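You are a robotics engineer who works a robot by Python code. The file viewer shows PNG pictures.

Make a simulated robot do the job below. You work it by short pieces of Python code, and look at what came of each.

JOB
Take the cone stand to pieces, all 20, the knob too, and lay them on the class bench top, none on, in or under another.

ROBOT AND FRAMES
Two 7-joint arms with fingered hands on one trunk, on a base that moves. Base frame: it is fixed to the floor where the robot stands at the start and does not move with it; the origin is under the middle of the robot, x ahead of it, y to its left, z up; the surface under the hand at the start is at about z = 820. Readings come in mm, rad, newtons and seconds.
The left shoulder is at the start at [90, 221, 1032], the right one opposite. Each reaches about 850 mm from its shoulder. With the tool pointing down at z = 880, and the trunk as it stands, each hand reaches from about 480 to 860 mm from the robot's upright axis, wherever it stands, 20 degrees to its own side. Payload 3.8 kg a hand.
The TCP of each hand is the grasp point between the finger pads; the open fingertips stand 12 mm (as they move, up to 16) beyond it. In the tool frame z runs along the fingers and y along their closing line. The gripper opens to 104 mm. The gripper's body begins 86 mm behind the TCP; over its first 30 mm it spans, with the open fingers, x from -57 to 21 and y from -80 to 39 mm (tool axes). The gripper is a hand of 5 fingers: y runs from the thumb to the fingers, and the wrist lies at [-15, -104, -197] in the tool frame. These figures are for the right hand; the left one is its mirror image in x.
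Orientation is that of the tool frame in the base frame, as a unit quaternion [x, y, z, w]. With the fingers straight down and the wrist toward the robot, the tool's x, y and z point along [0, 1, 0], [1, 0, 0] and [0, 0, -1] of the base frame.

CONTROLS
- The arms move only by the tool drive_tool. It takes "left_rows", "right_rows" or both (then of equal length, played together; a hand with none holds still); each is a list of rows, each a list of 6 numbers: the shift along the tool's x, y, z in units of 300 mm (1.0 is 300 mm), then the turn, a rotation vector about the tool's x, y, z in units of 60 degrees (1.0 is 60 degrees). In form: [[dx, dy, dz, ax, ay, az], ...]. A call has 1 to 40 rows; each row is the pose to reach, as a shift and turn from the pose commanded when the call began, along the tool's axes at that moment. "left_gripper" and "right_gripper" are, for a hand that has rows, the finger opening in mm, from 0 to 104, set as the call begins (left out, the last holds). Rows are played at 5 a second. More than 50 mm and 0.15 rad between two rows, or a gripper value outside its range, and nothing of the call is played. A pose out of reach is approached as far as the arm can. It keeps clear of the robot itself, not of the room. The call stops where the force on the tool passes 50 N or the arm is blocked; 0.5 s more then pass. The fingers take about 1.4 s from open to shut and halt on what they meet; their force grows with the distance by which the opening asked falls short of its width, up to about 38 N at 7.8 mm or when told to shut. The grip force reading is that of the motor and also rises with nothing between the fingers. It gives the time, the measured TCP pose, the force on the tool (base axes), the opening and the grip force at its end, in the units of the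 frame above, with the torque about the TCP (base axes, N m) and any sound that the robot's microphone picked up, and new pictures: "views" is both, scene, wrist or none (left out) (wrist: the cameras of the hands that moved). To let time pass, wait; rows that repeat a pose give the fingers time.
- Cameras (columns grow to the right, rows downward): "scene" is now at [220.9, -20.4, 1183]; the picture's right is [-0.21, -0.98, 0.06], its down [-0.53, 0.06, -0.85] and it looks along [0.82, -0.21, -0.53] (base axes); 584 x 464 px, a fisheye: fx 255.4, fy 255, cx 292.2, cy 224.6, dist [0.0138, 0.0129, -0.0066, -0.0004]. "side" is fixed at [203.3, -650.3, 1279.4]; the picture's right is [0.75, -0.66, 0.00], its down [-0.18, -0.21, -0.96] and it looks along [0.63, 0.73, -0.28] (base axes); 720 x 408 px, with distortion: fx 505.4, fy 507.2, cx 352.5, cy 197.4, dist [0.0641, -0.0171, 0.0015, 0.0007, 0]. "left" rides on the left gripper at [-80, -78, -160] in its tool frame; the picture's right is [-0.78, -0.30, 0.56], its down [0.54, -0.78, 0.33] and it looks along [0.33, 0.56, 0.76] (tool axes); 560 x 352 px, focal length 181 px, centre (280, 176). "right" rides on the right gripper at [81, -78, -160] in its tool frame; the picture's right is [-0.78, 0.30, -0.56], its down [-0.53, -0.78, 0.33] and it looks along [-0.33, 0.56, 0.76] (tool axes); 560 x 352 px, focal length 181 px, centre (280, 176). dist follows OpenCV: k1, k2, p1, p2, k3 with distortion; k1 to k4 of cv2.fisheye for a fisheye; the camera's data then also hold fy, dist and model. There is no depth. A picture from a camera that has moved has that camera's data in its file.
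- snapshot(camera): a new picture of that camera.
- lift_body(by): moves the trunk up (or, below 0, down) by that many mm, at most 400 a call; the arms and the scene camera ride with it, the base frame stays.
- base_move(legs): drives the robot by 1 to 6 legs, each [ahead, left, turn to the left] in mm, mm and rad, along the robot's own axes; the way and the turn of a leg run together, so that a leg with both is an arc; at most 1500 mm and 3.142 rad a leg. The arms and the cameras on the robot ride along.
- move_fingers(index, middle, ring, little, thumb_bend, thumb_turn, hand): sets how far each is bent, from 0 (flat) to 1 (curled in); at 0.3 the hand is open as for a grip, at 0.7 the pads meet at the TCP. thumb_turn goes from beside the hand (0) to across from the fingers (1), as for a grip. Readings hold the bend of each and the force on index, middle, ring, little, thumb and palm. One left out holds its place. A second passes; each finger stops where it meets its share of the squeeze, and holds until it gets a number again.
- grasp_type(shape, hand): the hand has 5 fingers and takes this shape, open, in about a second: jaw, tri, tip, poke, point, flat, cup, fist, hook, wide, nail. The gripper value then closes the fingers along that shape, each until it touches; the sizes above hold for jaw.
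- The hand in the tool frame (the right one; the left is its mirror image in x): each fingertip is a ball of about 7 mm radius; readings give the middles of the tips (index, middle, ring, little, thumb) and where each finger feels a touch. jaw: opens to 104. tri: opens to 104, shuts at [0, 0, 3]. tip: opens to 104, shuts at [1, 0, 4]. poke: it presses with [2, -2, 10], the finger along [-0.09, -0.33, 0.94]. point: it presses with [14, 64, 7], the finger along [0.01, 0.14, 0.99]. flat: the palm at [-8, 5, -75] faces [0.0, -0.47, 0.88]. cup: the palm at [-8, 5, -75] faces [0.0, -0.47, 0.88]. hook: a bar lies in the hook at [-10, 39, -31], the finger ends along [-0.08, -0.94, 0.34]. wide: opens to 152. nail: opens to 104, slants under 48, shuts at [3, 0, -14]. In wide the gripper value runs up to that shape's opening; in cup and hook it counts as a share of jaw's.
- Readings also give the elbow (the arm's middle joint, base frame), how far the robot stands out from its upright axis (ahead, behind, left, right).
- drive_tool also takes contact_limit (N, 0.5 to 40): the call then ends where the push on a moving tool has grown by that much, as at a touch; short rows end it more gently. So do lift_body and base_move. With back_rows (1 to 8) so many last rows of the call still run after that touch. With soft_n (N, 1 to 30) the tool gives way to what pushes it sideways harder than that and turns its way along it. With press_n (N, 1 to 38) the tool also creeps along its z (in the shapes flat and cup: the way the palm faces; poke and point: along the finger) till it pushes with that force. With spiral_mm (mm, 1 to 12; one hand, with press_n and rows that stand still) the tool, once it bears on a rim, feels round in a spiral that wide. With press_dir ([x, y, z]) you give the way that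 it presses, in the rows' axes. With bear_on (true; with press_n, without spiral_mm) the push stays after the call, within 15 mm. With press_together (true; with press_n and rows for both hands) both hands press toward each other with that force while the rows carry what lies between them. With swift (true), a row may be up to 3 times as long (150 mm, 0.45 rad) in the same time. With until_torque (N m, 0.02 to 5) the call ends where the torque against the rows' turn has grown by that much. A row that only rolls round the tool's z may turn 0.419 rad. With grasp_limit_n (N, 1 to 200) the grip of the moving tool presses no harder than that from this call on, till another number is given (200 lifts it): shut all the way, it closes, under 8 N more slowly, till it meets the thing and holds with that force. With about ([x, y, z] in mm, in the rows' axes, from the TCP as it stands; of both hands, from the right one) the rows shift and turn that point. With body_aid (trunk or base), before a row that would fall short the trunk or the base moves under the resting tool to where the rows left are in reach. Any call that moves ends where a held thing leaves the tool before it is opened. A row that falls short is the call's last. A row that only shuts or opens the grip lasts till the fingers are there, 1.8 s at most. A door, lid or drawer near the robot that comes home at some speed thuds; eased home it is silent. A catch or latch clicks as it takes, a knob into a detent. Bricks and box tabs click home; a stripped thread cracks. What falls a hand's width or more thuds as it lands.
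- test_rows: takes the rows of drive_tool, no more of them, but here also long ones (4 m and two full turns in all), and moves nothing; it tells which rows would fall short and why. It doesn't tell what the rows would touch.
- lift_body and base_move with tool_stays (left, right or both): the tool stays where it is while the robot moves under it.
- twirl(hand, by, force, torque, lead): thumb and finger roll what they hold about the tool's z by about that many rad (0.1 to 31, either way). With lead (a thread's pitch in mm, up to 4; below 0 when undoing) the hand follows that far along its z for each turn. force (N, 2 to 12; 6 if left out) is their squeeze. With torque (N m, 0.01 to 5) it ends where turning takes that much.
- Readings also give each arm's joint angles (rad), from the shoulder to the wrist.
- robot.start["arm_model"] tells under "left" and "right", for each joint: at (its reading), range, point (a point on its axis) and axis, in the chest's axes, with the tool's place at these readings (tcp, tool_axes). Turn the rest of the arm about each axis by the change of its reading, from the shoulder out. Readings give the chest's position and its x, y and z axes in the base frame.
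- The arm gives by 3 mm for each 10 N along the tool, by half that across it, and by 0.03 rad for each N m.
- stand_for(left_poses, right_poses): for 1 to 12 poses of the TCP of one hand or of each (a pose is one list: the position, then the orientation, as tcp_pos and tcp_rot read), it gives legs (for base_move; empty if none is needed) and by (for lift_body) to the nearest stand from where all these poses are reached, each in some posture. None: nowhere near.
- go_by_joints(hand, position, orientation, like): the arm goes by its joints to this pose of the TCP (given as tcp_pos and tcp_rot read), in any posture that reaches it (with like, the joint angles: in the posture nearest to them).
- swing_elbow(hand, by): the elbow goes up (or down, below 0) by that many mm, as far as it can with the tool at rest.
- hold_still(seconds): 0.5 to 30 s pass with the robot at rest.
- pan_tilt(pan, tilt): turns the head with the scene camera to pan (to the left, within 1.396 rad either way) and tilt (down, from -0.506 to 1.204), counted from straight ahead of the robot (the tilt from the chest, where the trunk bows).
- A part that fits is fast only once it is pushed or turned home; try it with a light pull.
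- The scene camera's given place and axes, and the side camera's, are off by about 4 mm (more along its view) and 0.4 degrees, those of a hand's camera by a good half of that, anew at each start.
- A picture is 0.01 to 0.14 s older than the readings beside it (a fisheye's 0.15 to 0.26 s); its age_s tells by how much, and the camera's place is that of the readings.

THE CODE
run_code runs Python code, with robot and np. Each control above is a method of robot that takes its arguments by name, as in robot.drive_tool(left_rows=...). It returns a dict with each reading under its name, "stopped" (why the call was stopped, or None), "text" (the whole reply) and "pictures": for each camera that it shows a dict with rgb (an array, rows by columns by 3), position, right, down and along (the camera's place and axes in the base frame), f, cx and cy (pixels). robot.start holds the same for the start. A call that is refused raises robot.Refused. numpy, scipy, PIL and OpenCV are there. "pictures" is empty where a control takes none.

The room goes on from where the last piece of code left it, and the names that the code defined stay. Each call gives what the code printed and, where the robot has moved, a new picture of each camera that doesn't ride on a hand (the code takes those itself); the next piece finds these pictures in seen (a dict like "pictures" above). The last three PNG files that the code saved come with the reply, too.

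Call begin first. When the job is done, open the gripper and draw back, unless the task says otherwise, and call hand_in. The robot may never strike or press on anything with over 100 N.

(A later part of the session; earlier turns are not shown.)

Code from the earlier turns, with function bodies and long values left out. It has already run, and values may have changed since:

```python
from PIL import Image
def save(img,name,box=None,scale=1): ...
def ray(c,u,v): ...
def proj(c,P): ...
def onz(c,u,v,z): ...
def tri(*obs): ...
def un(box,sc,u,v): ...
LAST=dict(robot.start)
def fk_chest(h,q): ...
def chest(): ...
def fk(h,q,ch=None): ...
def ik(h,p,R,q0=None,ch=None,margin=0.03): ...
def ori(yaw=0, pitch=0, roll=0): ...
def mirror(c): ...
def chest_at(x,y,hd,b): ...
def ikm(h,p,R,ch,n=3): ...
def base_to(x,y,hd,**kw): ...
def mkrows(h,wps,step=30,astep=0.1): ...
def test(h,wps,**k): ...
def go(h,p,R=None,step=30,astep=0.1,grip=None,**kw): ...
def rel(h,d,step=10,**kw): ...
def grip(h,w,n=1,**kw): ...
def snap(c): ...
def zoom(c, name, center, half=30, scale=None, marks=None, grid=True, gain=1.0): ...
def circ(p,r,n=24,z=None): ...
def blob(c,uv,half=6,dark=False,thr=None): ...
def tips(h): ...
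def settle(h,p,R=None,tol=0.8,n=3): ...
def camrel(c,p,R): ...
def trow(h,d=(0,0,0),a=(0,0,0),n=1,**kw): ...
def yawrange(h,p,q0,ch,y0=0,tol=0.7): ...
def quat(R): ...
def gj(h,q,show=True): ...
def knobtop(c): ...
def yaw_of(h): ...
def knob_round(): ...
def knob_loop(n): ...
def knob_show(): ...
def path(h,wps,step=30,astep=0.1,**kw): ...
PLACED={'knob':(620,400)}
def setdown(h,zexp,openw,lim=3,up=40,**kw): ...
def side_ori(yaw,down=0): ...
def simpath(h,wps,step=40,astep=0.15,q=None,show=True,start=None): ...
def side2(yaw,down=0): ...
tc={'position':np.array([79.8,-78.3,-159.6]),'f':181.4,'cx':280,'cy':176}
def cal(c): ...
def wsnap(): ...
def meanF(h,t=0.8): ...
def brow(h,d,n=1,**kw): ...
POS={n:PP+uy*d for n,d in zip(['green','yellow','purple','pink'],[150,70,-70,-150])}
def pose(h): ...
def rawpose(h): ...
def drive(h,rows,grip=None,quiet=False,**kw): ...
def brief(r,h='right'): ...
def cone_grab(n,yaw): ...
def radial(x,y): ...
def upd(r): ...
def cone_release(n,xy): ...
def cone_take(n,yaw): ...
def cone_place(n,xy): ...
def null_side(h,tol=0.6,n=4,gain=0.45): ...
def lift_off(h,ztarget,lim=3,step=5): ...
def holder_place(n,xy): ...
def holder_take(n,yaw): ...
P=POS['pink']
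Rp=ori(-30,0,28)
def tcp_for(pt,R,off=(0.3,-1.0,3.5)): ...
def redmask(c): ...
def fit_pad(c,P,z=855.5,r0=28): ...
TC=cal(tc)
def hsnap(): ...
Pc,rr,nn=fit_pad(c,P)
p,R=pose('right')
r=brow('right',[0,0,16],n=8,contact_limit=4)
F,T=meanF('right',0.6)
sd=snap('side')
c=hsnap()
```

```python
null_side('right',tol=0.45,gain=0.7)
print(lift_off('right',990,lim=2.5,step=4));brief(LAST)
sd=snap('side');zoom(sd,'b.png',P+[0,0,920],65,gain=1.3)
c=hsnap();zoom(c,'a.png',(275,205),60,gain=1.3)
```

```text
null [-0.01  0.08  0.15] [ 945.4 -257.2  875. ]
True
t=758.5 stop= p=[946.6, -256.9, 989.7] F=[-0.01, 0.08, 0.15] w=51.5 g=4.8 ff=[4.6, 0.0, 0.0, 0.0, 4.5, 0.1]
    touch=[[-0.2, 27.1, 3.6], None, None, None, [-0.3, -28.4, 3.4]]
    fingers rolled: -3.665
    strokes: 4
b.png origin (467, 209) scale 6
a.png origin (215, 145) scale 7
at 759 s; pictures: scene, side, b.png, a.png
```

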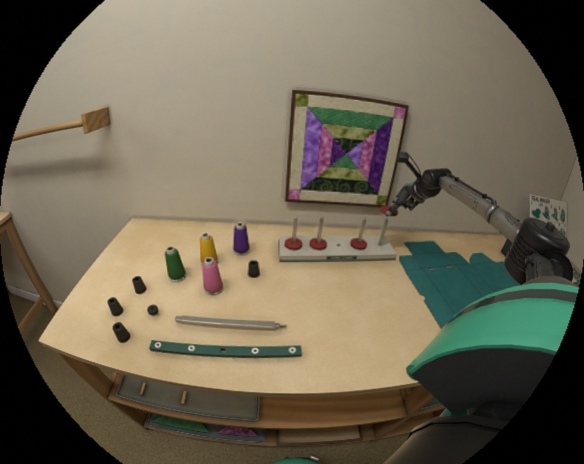

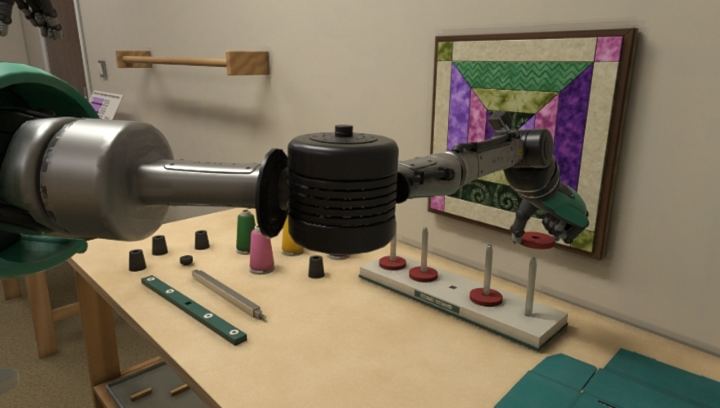

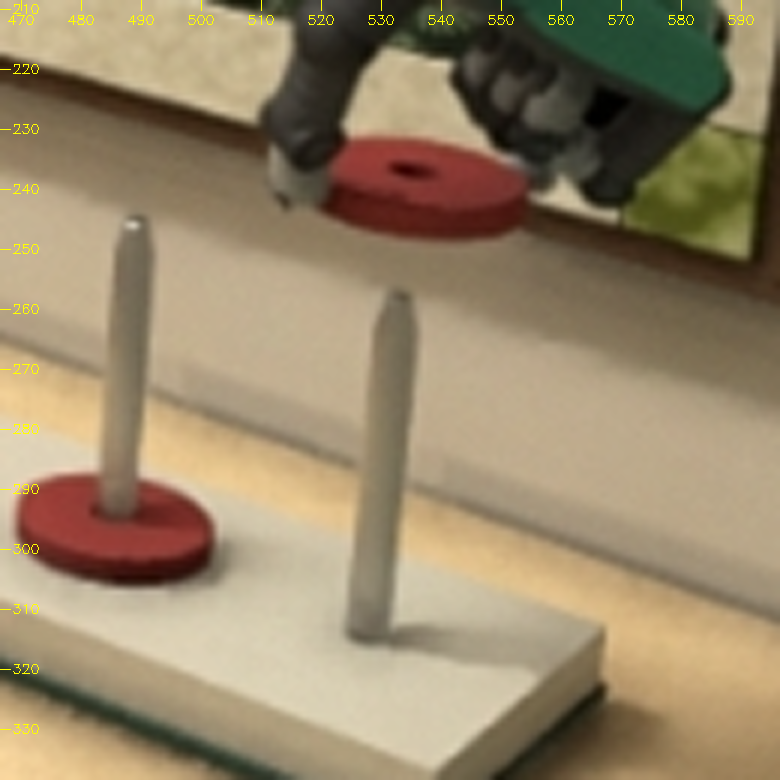

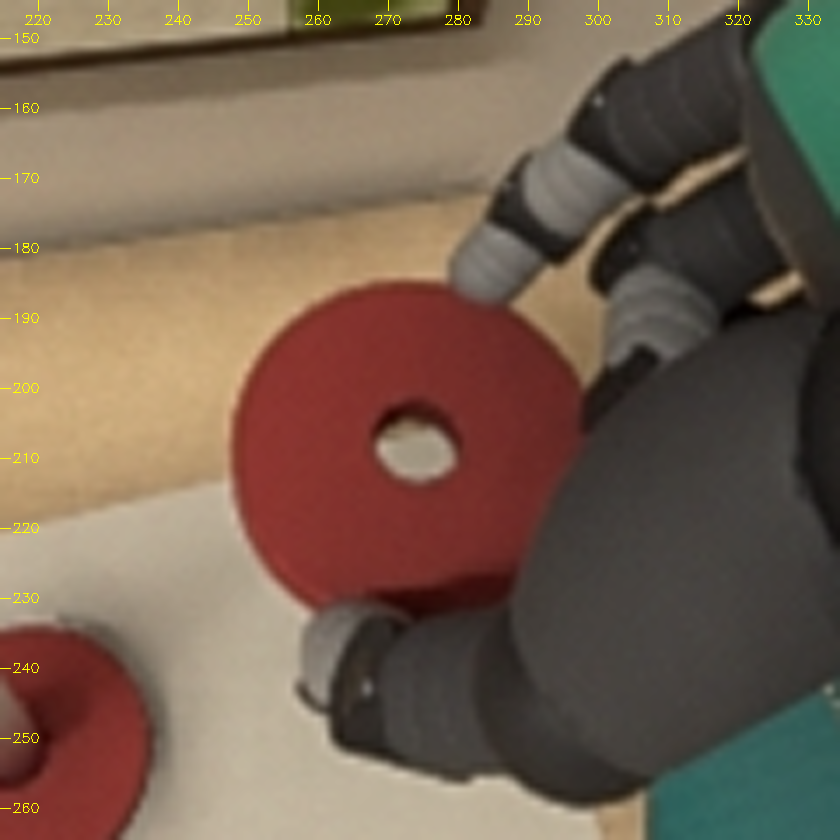

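```python
for k in ('fingers rolled','strokes'): LAST.pop(k,None)
def pad_place(n,xy,yaw,roll,zexp):
    R=ori(yaw,0,roll);p=pose('right')[0]
    W=[([min(p[0]-110,820),p[1]+0.3*(xy[1]-p[1]),p[2]],None),([xy[0],xy[1],910],R),([xy[0],xy[1],zexp+20],R,15)]
    t=test('right',W+[([xy[0],xy[1],zexp-5],R)])['text'];assert t.startswith('every row'),t
    r=path('right',W,step=20,quiet=True);assert not r['stopped'] and r['right_width']>45
    print('elbow',r['right_elbow'])
    r=setdown('right',zexp,60,lim=2.5);assert r['stopped']
    sd=snap('side');zoom(sd,'b.png',[xy[0],xy[1],840],50,gain=1.1)
    grip('right',76,n=5,quiet=True)
    r=rel('right',[0,0,20],step=6,quiet=True)
    r=rel('right',[0,0,90],step=25,quiet=True)
    PLACED['pad '+n]=xy
    c=hsnap();save(c,'a.png',None,2)
pad_place('pink',(630,-12),0,28,834)
```

```text
elbow [405.9, -369.4, 1200.2]
t=767.2 stop=stopped in row 8 (right hand): the force on the tool changed by as muc p=[630.3, -13.6, 831.9] F=[0.1, -0.3, 0.6] w=51.6 g=5.2 ff=[5.1, 0.0, 0.0, 0.1, 4.8, 0.1]
    touch=[[-1.4, 27.5, 4.6], None, None, None, [0.8, -30.5, 3.2]]
b.png origin (245, 274) scale 9
at 772 s; pictures: scene, side, b.png, a.png
```

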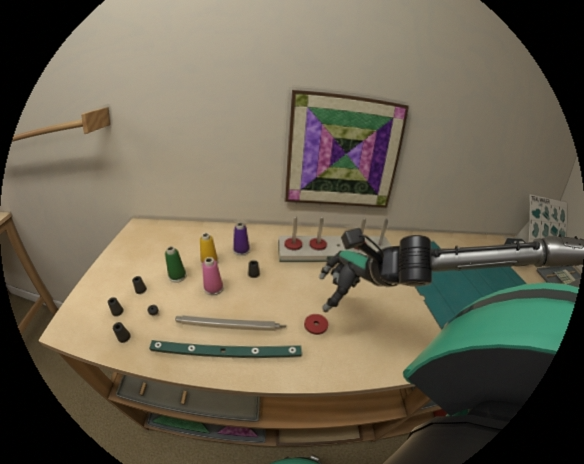

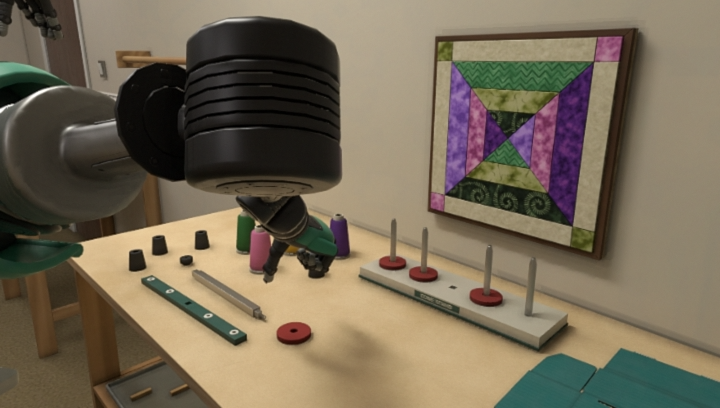

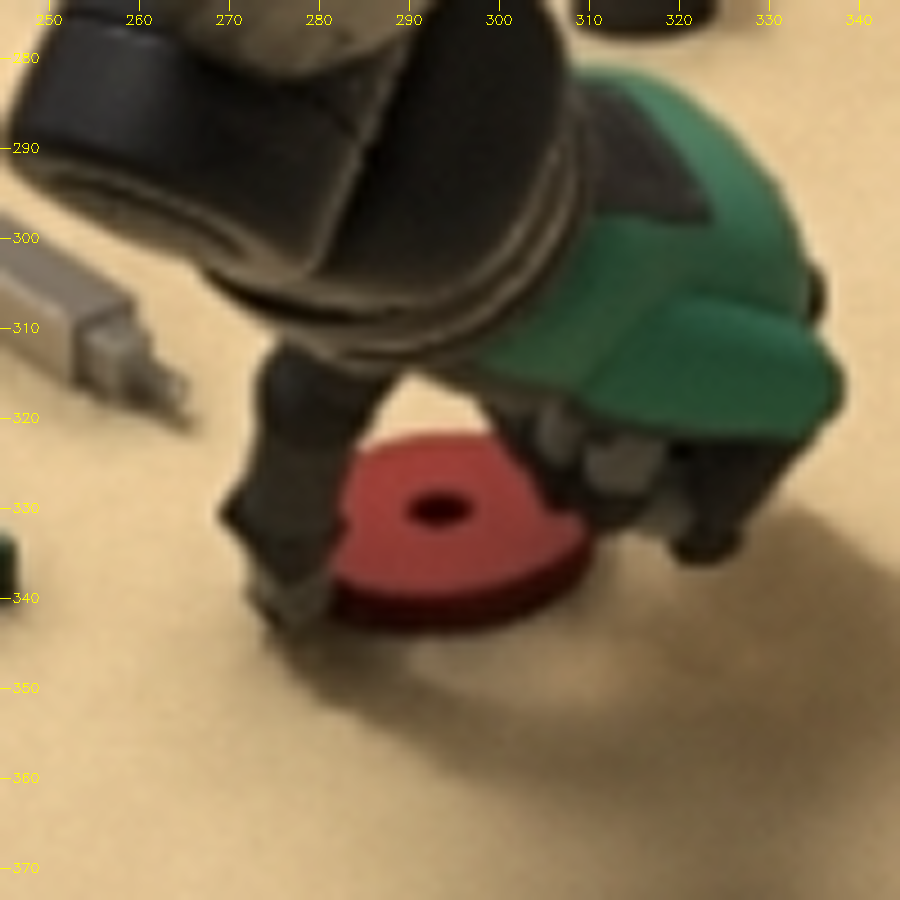

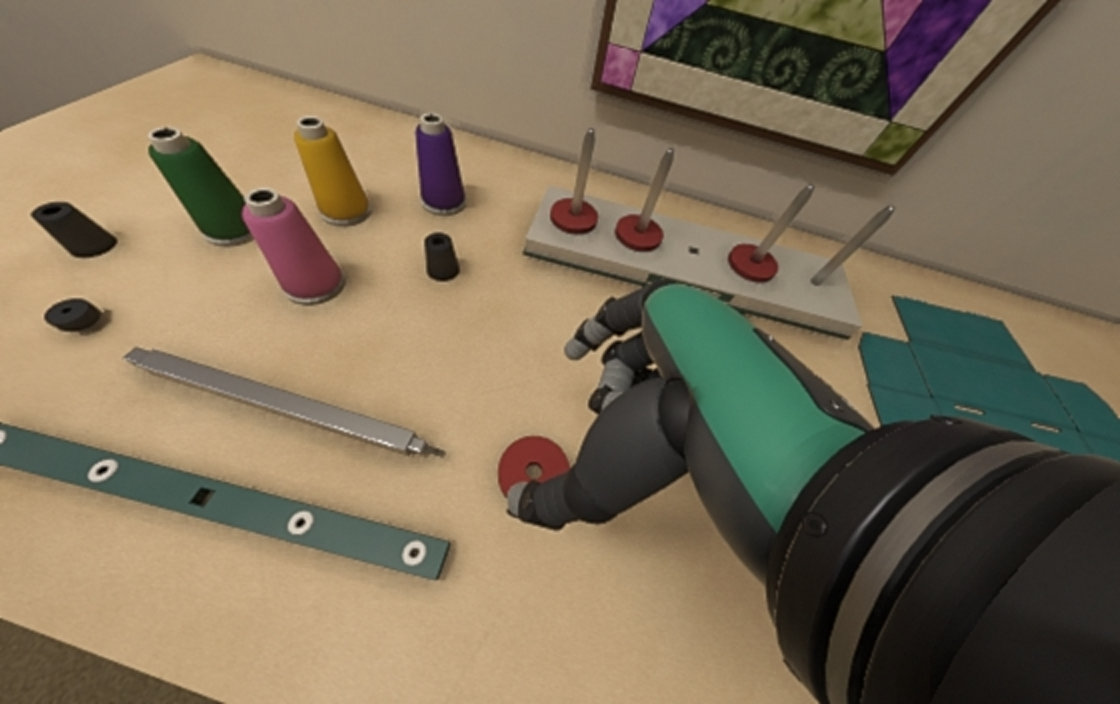

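```python
Rg=ori(-25,0,45);Rl=ori(80,0,-45)
OFFP=np.array([0.3+0.7,-1.0,3.6+0.7])
P=np.array([946.0,-253.3,0]);POS['pink']=P
W=[([800,-200,1000],ori(-15,0,35)),(tcp_for(P+[0,0,985],Rg,OFFP),Rg),(tcp_for(P+[0,0,890],Rg,OFFP),Rg),(tcp_for(P+[0,0,950],Rg,OFFP),Rg),([800,-250,960],ori(0,0,30)),([760,-100,950],ori(50,0,-10)),([760,60,900],Rl),([760,60,828],Rl)]
q=simpath('right',W)
for y in (-20,-100,-180,-250): simpath('right',[([760,y,828],Rl)],q=q,start=(np.array([760,60,828.]),Rl))
print(test('right',W,step=50,astep=0.15)['text'])
```

```text
[ 800. -200. 1000.] err 0.0 q [ 1.08  2.05 -1.27  1.8   1.84 -0.42  0.79] elbow [ 361. -378. 1241.]
[ 945.32 -257.12  987.33] err 0.0 q [ 1.21  1.59 -1.29  1.04  2.17 -0.5   0.43] elbow [ 462. -333. 1168.]
[ 945.32 -257.12  892.33] err 0.0 q [ 0.99  1.46 -1.32  0.9   2.68 -0.37 -0.01] elbow [ 482. -313. 1139.]
[ 945.32 -257.12  952.33] err 0.0 q [ 1.1   1.56 -1.29  1.    2.33 -0.43  0.3 ] elbow [ 468. -328. 1160.]
[ 800. -250.  960.] err 0.0 q [ 1.14  1.95 -1.4   1.51  2.4  -0.59 -0.08] elbow [ 381. -376. 1218.]
[ 760. -100.  950.] err 0.0 q [ 0.97  1.82 -1.05  1.92  1.59 -0.69 -0.16] elbow [ 419. -359. 1214.]
[760.  60. 900.] err 0.0 q [ 0.89  1.44 -1.11  2.07  0.45 -0.65  0.1 ] elbow [ 484. -310. 1135.]
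[760.  60. 828.] err 0.0 q [ 0.77  1.34 -1.15  1.95  0.18 -0.57  0.27] elbow [ 489. -297. 1105.]
[760. -20. 828.] err 0.0 q [ 0.69  1.57 -1.18  1.99 -0.01 -0.38  0.52] elbow [ 462. -332. 1155.]
[ 760. -100.  828.] err 0.0 q [ 0.9   1.75 -1.48  1.96 -0.52 -0.2   1.04] elbow [ 431. -354. 1189.]
[ 760. -180.  828.] err 0.0 q [ 0.87  1.86 -1.55  1.86 -1.76 -0.2   2.28] elbow [ 409. -364. 1213.]
[ 760. -250.  828.] err 0.0 q [ 0.63  1.92 -1.47  1.72 -2.09 -0.42  2.67] elbow [ 411. -358. 1235.]
every row is in reach
right fingertips at the last pose, as now bent (base frame): [[771.0, 105.0, 826.0], [733.0, 61.0, 868.0], [738.0, 57.0, 884.0], [741.0, 55.0, 897.0], [754.0, 15.0, 826.0]]
at 772 s; pictures: scene, side
```

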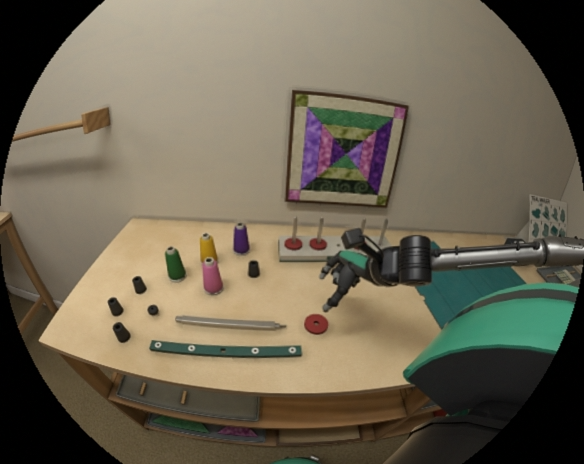

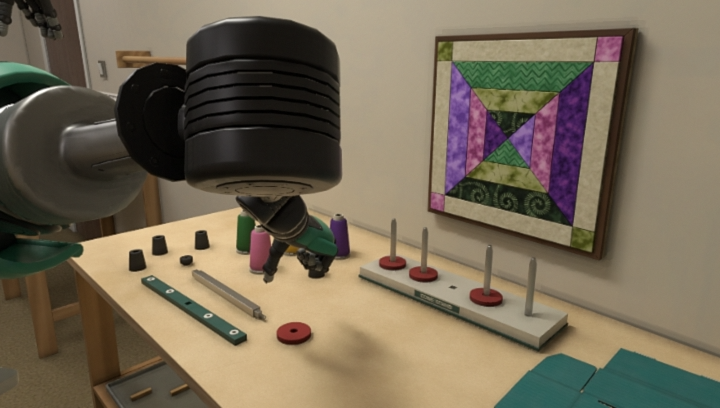

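```python
r=path('right',W[:2],step=30,grip=45,quiet=True)
r=go('right',tcp_for(P+[0,0,925],Rg,OFFP),Rg,step=10,contact_limit=3,quiet=True)
r=go('right',tcp_for(P+[0,0,890],Rg,OFFP),Rg,step=6,contact_limit=3)
print(r['right_joint angles'],r['right_fingertips'])
c=hsnap();sd=snap('side')
def pinmarks(P): return np.vstack([circ(P+[0,0,846],5.8,12),circ(P+[0,0,890],5.8,12),circ(P+[0,0,935],5.8,12),circ(P+[0,0,951],3,8)])
zoom(c,'a.png',(280,205),50,marks=np.vstack([pinmarks(P),tips('right')[[0,4]]]),gain=1.3);zoom(sd,'b.png',P+[0,0,900],60,gain=1.3)
```

```text
t=779.9 stop= p=[945.1, -256.4, 890.7] F=[-0.6, -0.1, -0.5] w=45.3 g=0.1 ff=[0.1, 0.0, 0.0, 0.1, 0.1, 0.0]
[0.981, 1.466, -1.314, 0.909, 2.662, -0.356, 0.007] [[-0.2, 30.5, 4.2], [-9.0, -4.1, -48.1], [-25.2, -6.7, -55.1], [-36.5, -8.0, -62.4], [-0.1, -29.6, 3.3]]
a.png origin (230, 155) scale 9
b.png origin (470, 225) scale 7
at 780 s; pictures: scene, side, a.png, b.png
```

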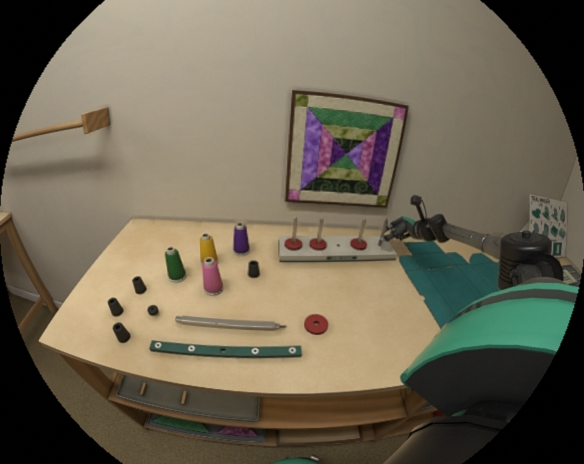

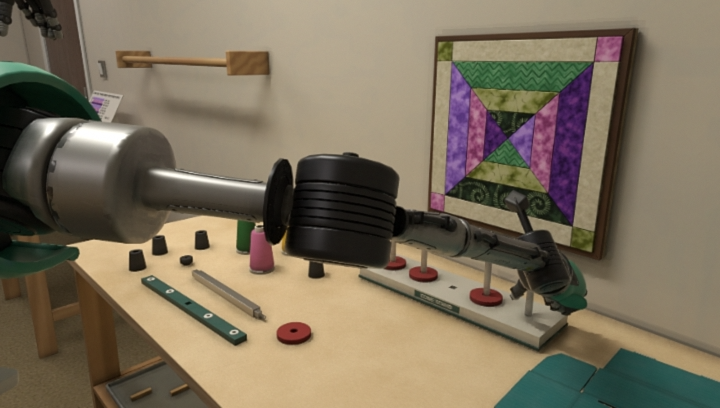

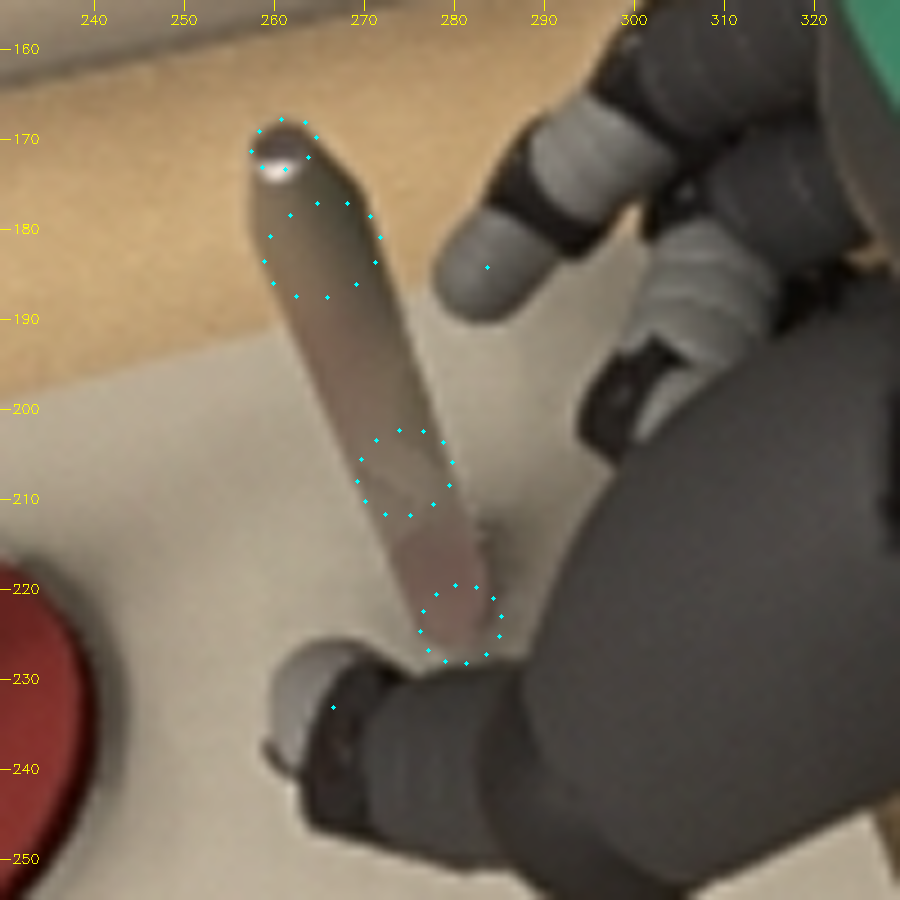

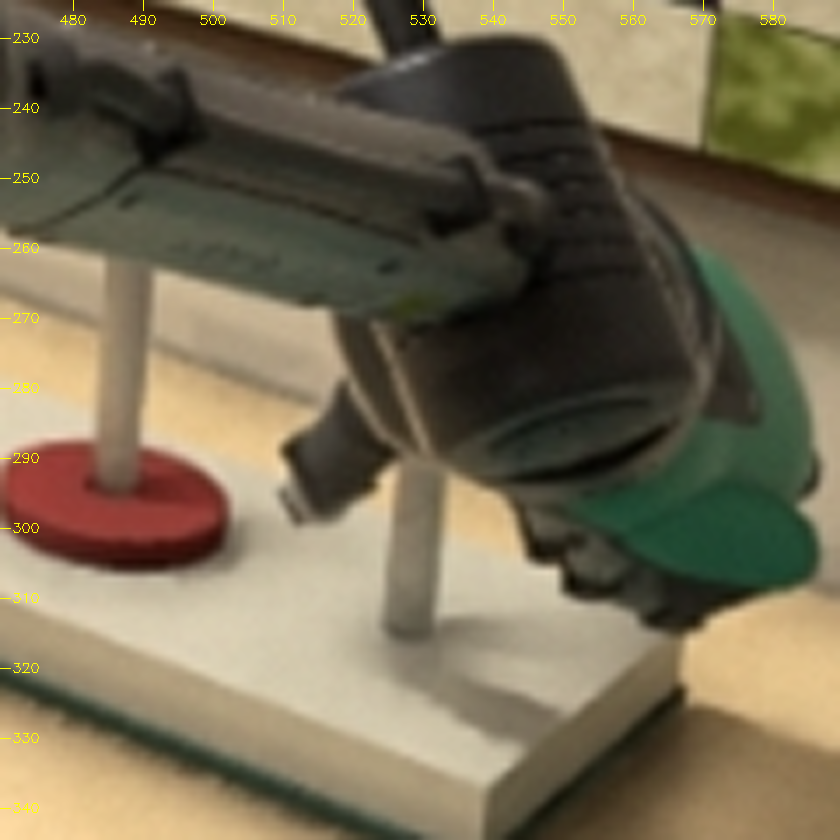

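```python
r=grip('right',0,n=4,grasp_limit_n=14);print(r['right_fingertips'])
c0=hsnap()
null_side('right',tol=0.6)
for i in range(6):
    r=brow('right',[0,0,1.5],n=2,quiet=True)
    F,T=meanF('right',0.6);print(F,rawpose('right')[0],LAST['right_width'],LAST.get('right_touch'))
    if F[2]<-9: break
    if np.hypot(F[0],F[1])>0.8: brow('right',[F[0]*0.3,F[1]*0.3,0],n=1,quiet=True)
c=hsnap();sd=snap('side')
a=zoom(c0,None,(280,205),45,gain=1.3,scale=7);b=zoom(c,None,(280,205),45,gain=1.3,scale=7)
Image.fromarray(np.hstack([a,b])).save('a.png');zoom(sd,'b.png',P+[0,0,880],40,gain=1.3)
```

```text
t=783.0 stop= p=[945.7, -257.5, 889.0] F=[-0.5, -0.27, 0.09] w=7.4 g=14.4 ff=[12.5, 0.0, 0.1, 0.0, 14.3, 0.0]
    touch=[[7.0, 5.2, 2.5], None, None, None, [2.7, -7.3, 3.7]]
[[7.0, 7.5, 3.8], [-9.4, -3.2, -58.1], [-24.9, -6.6, -65.2], [-36.7, -5.9, -70.1], [0.6, -11.8, 3.2]]
  null [ 0.36 -0.03  0.01] [ 946.1 -256.6  890.6]
[-0.09 -0.16 -2.71] [ 946.4 -256.4  892.2] 6.5 [[0.8, 4.6, 4.4], None, None, None, [1.2, -6.8, 2.1]]
[ 0.01 -0.3  -5.11] [ 945.7 -256.3  891.7] 6.4 [[0.6, 4.6, 4.6], None, None, None, [0.8, -6.3, 2.9]]
[-0.08 -0.3  -7.95] [ 946.4 -255.9  892.3] 6.4 [[1.1, 5.4, 4.2], None, None, None, [-0.1, -6.9, 3.6]]
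[-0.02 -0.02 -8.34] [ 947.9 -256.1  895.4] 6.4 [[0.9, 5.6, 4.1], None, None, None, [1.0, -6.8, 4.1]]
[ 0.78 -0.45 -1.11] [ 946.1 -256.   900.2] 6.6 [[1.3, 4.2, 3.8], None, None, None, [2.1, -7.5, 2.6]]
[ 0.61 -0.23 -2.64] [ 947.4 -257.7  900.2] 6.5 [[0.4, 4.2, 4.3], None, None, None, [1.5, -6.6, 2.4]]
b.png origin (489, 256) scale 11
at 793 s; pictures: scene, side, a.png, b.png
```

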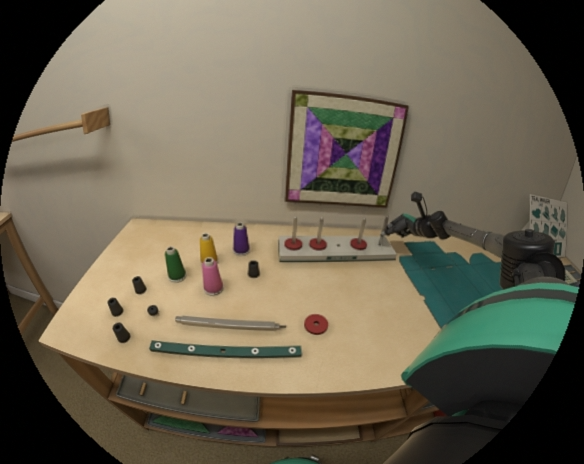

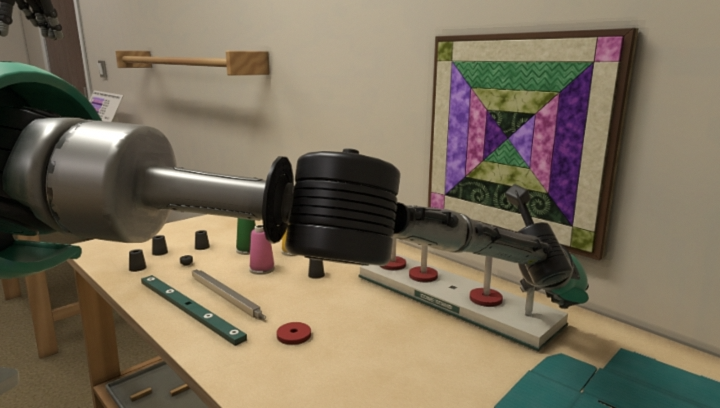

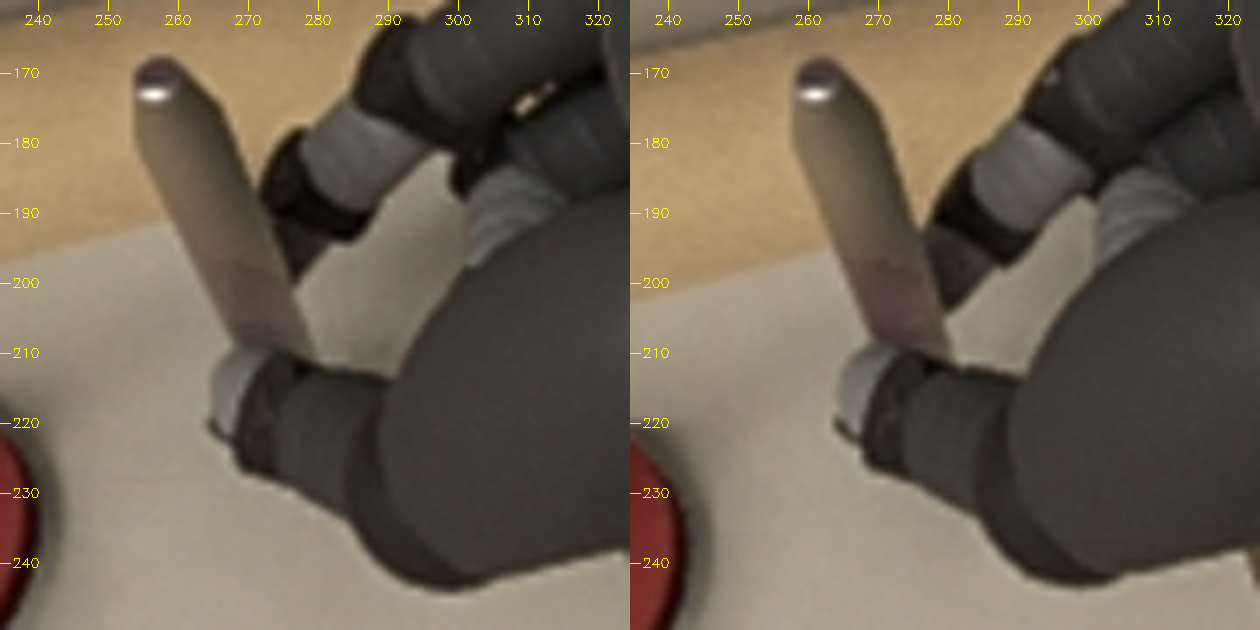

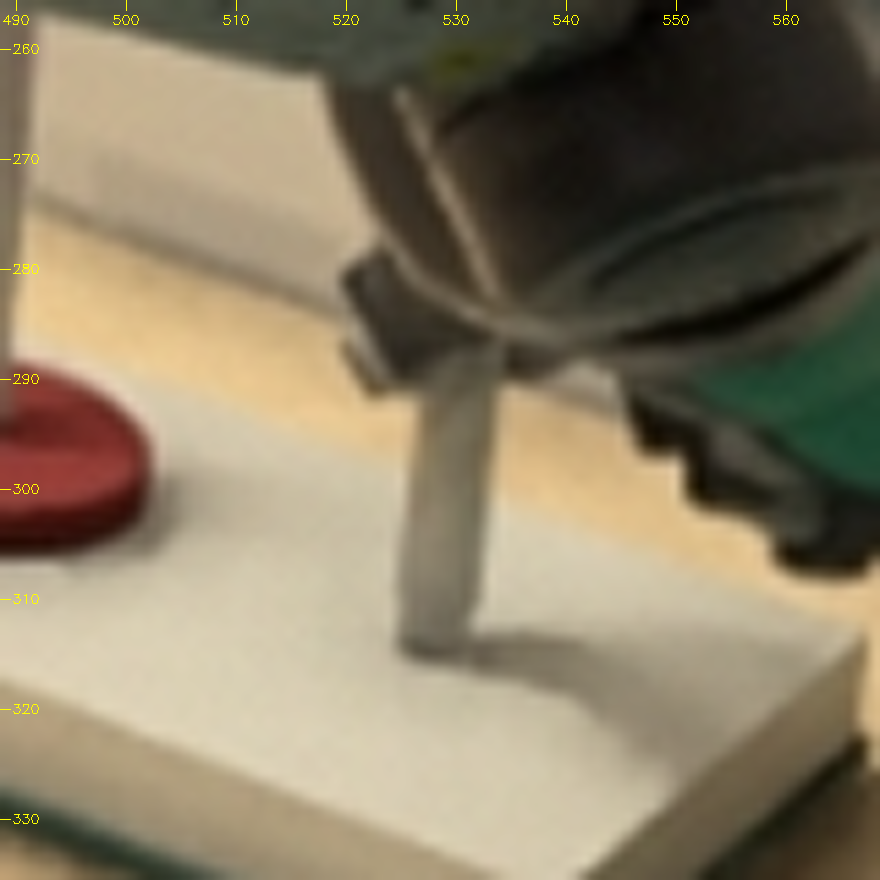

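```python
null_side('right',tol=0.5)
print(lift_off('right',945,lim=4,step=3));brief(LAST)
F,T=meanF('right',1.0);print(F,LAST['right_fingertips'])
c=hsnap();sd=snap('side')
zoom(c,'a.png',(280,205),50,gain=1.3);zoom(sd,'b.png',P+[0,0,900],50,gain=1.3)
```

```text
null [-0.08  0.06 -2.22] [ 946.8 -256.8  901.1]
HEARD 799.3 pop
True
t=799.3 stop= p=[946.2, -256.4, 946.1] F=[-0.08, 0.06, -2.22] w=6.5 g=14.0 ff=[13.2, 0.0, 0.0, 0.0, 13.3, 0.1]
    touch=[[1.0, 5.2, 3.0], None, None, None, [1.3, -6.9, 3.0]]
    heard: pop
[ 0.    0.28 -0.44] [[-0.2, 8.8, 5.2], [-8.7, -2.7, -58.8], [-25.1, -3.7, -66.2], [-37.0, -6.7, -71.6], [0.3, -12.1, 3.5]]
a.png origin (230, 155) scale 9
b.png origin (480, 235) scale 9
at 800 s; pictures: scene, side, a.png, b.png
```

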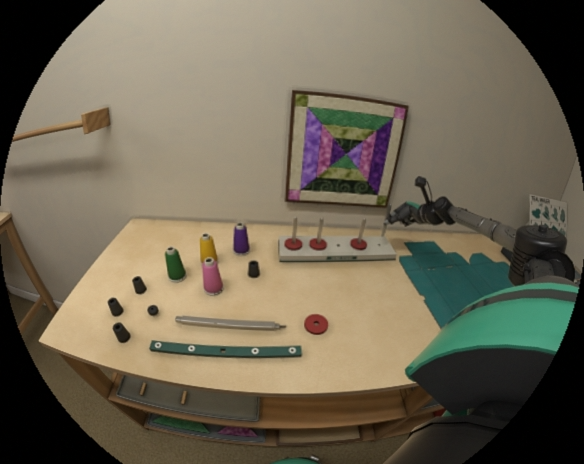

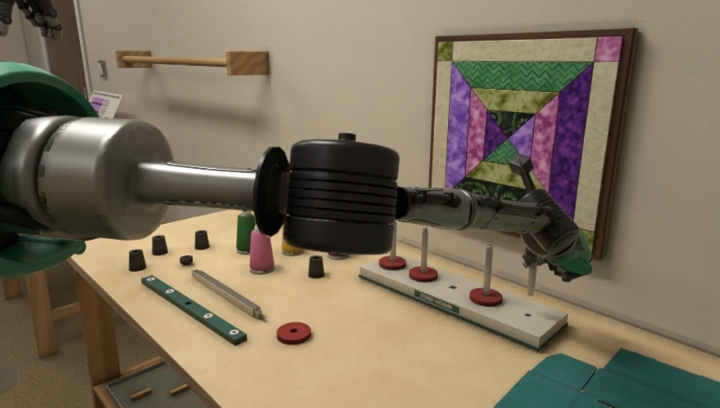

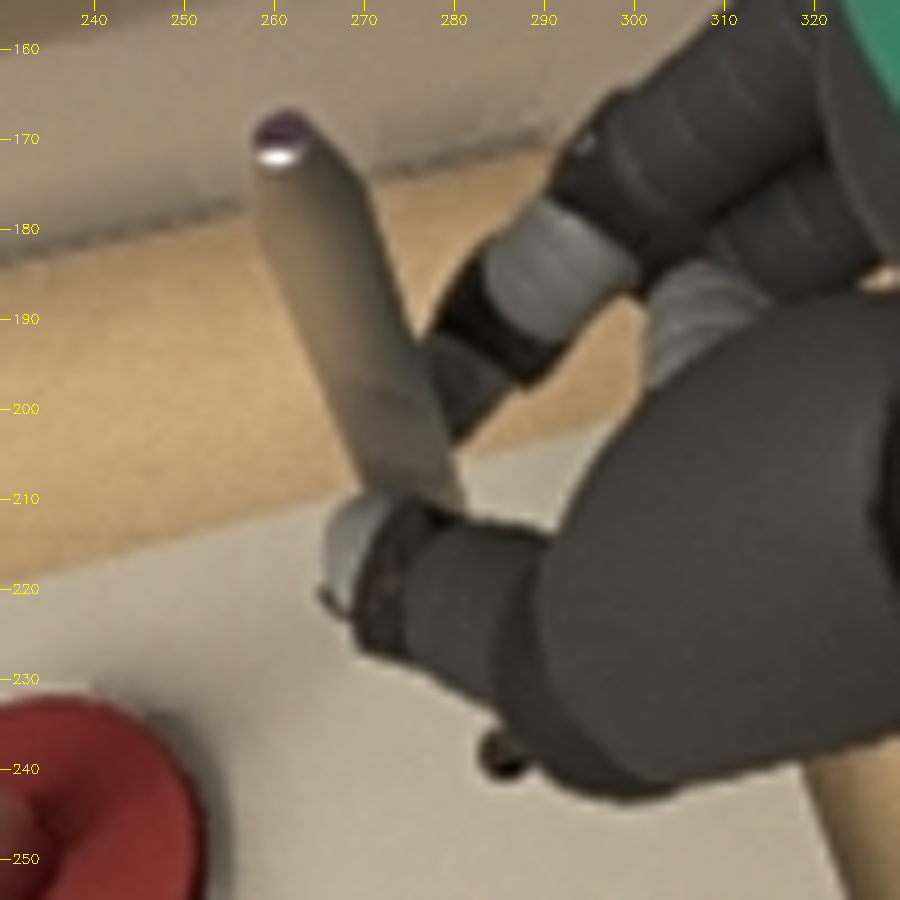

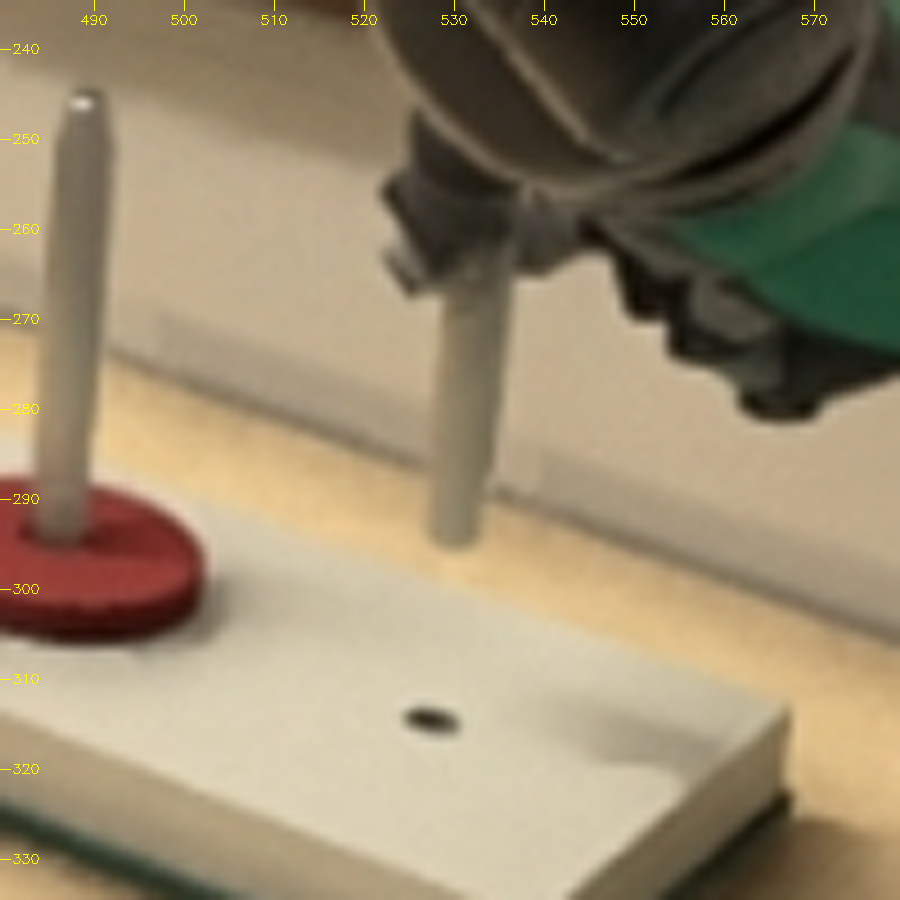

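```python
Rl=ori(70,0,-45)
def pin_carry(xy,Rl):
    p,R=pose('right')
    W=[([790,p[1],950],None),([765,(p[1]+xy[1])/2,945],ori(30,0,0)),([xy[0],xy[1],900],Rl),([xy[0],xy[1],850],Rl,12)]
    t=test('right',W+[([xy[0],xy[1],824],Rl)],step=40,astep=0.14)['text'];assert t.startswith('every row'),t
    r=path('right',W[:2],step=20,astep=0.08,quiet=True);assert not r['stopped'] and r['right_width']>4
    r=path('right',W[2:],step=20,astep=0.08);assert not r['stopped'] and r['right_width']>4
    print(r['right_elbow'],r['right_joint angles'])
pin_carry((765,55),Rl)
c=hsnap();sd=snap('side');sc=snap('scene')
zoom(c,'a.png',(280,205),60,gain=1.3);zoom(sd,'b.png',[765,55,850],60,gain=1.3);zoom(sc,'c.png',[765,55,850],50,gain=1.3)
```

```text
t=809.5 stop= p=[765.9, 56.2, 848.4] F=[0.5, -0.6, 0.2] w=6.4 g=14.6 ff=[13.0, 0.0, 0.0, 0.0, 12.8, 0.0]
    touch=[[0.9, 5.1, 3.6], None, None, None, [1.2, -6.9, 2.6]]
[459.6, -291.7, 1034.4] [0.239, 1.105, -0.442, 1.997, 0.236, -0.846, 0.01]
a.png origin (220, 145) scale 7
b.png origin (272, 222) scale 7
c.png origin (241, 228) scale 9
at 810 s; pictures: scene, side, a.png, b.png, c.png
```

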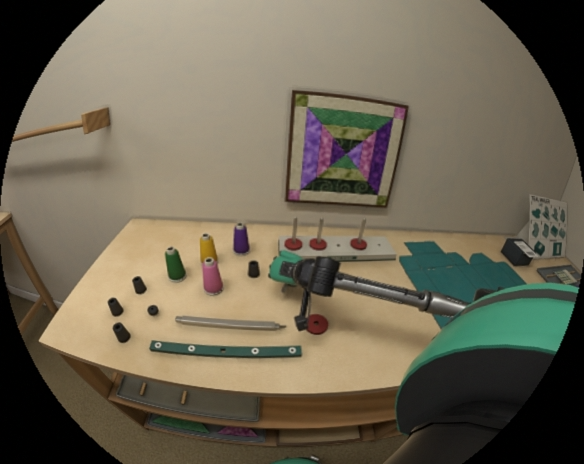

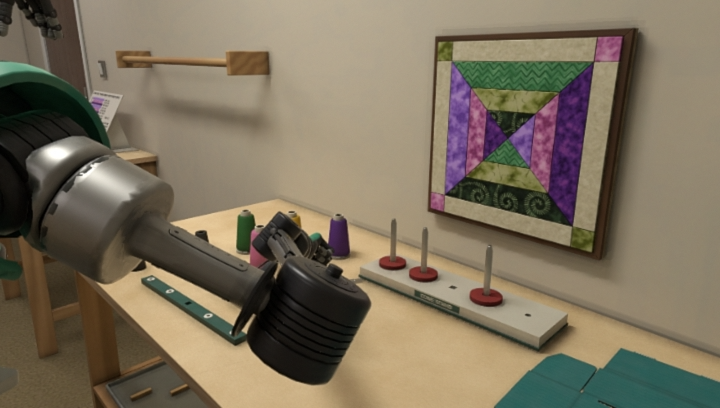

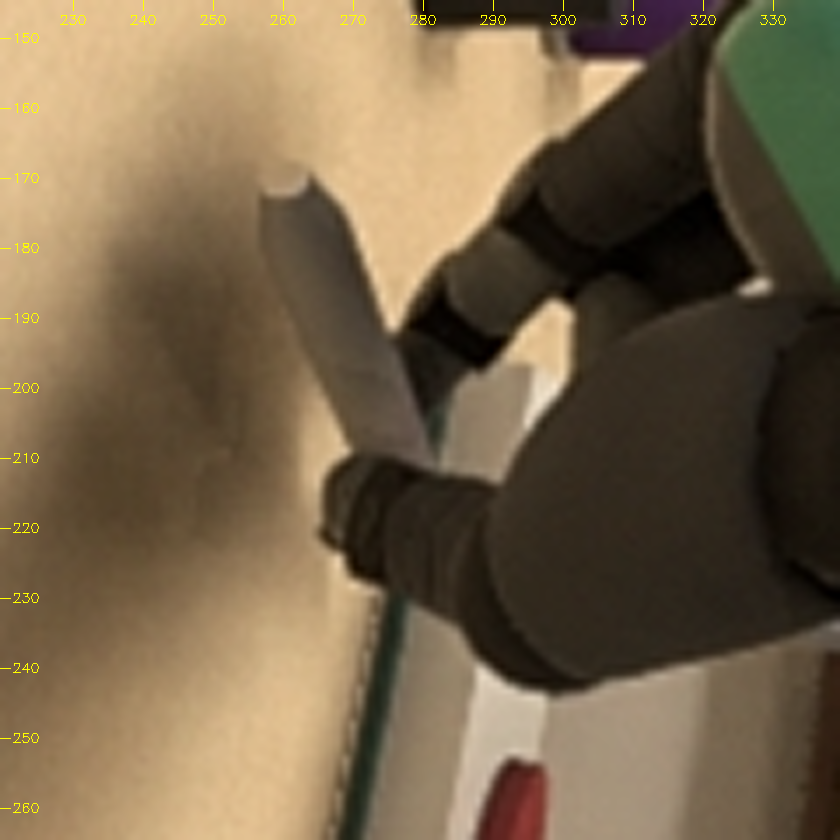

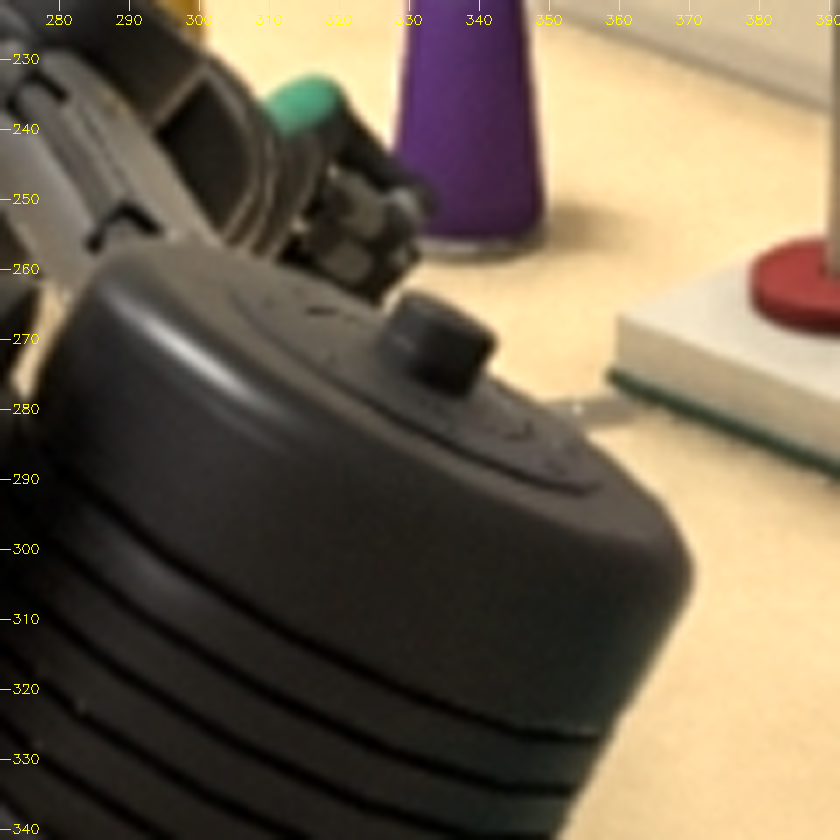

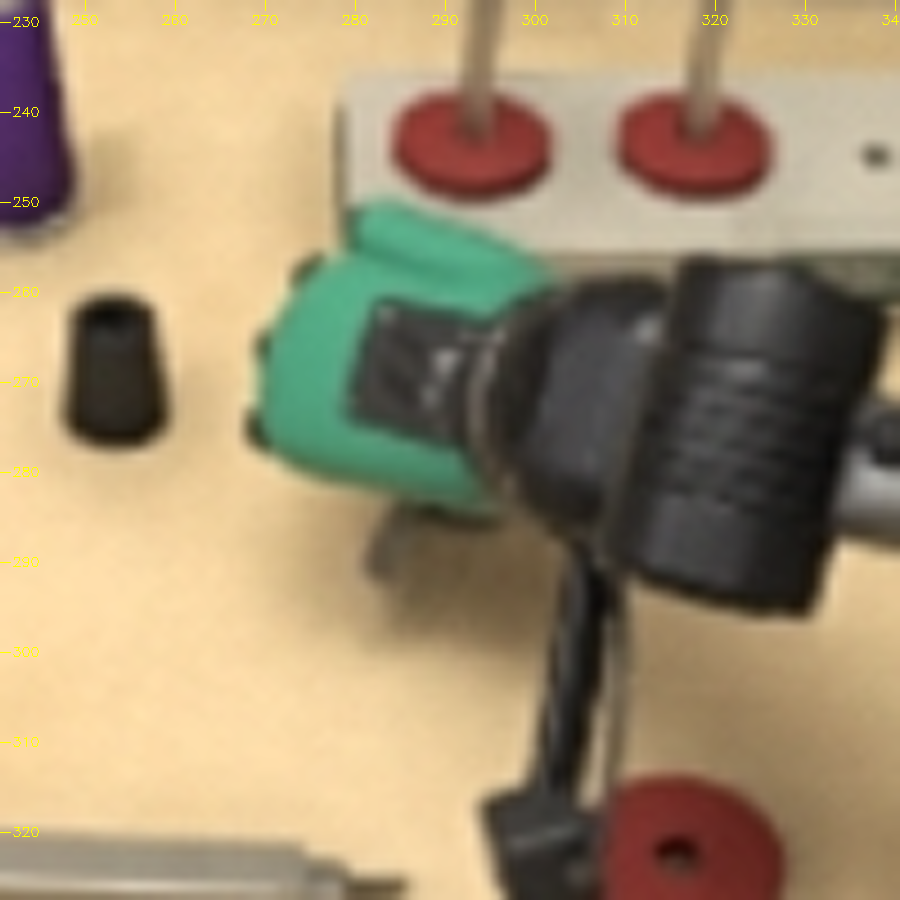

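```python
def pin_release(n,xy):
    r=setdown('right',831,60,lim=2.5);assert r['stopped']
    grip('right',0,n=3,grasp_limit_n=3,quiet=True)
    grip('right',16,n=6,quiet=True)
    ca=hsnap()
    upd(robot.hold_still(seconds=1.5))
    r=rel('right',[0,0,1.0],quiet=True)
    grip('right',24,n=5,quiet=True)
    cb_=hsnap()
    r=rel('right',[0,0,20],step=3,quiet=True)
    r=rel('right',[0,0,70],step=20,quiet=True)
    PLACED['pin '+n]=xy
    c=hsnap();upd(robot.hold_still(seconds=2));c2_=hsnap()
    a=zoom(ca,None,(275,200),45,gain=1.5,scale=6);b=zoom(cb_,None,(275,200),45,gain=1.5,scale=6)
    Image.fromarray(np.hstack([a,b])).save('a.png')
    a=zoom(c,None,[xy[0],xy[1],826],60,gain=1.3,scale=5);b=zoom(c2_,None,[xy[0],xy[1],826],60,gain=1.3,scale=5)
    Image.fromarray(np.hstack([a,b])).save('b.png')
pin_release('pink',(765,55))
```

```text
t=812.5 stop=stopped in row 8 (right hand): the force on the tool changed by as muc p=[765.5, 56.4, 832.3] F=[-0.7, 0.4, 1.6] w=6.5 g=13.7 ff=[14.4, 0.0, 0.0, 0.1, 13.0, 0.0]
    touch=[[1.2, 5.6, 4.1], None, None, None, [1.0, -6.9, 3.1]]
at 824 s; pictures: scene, side, a.png, b.png
```

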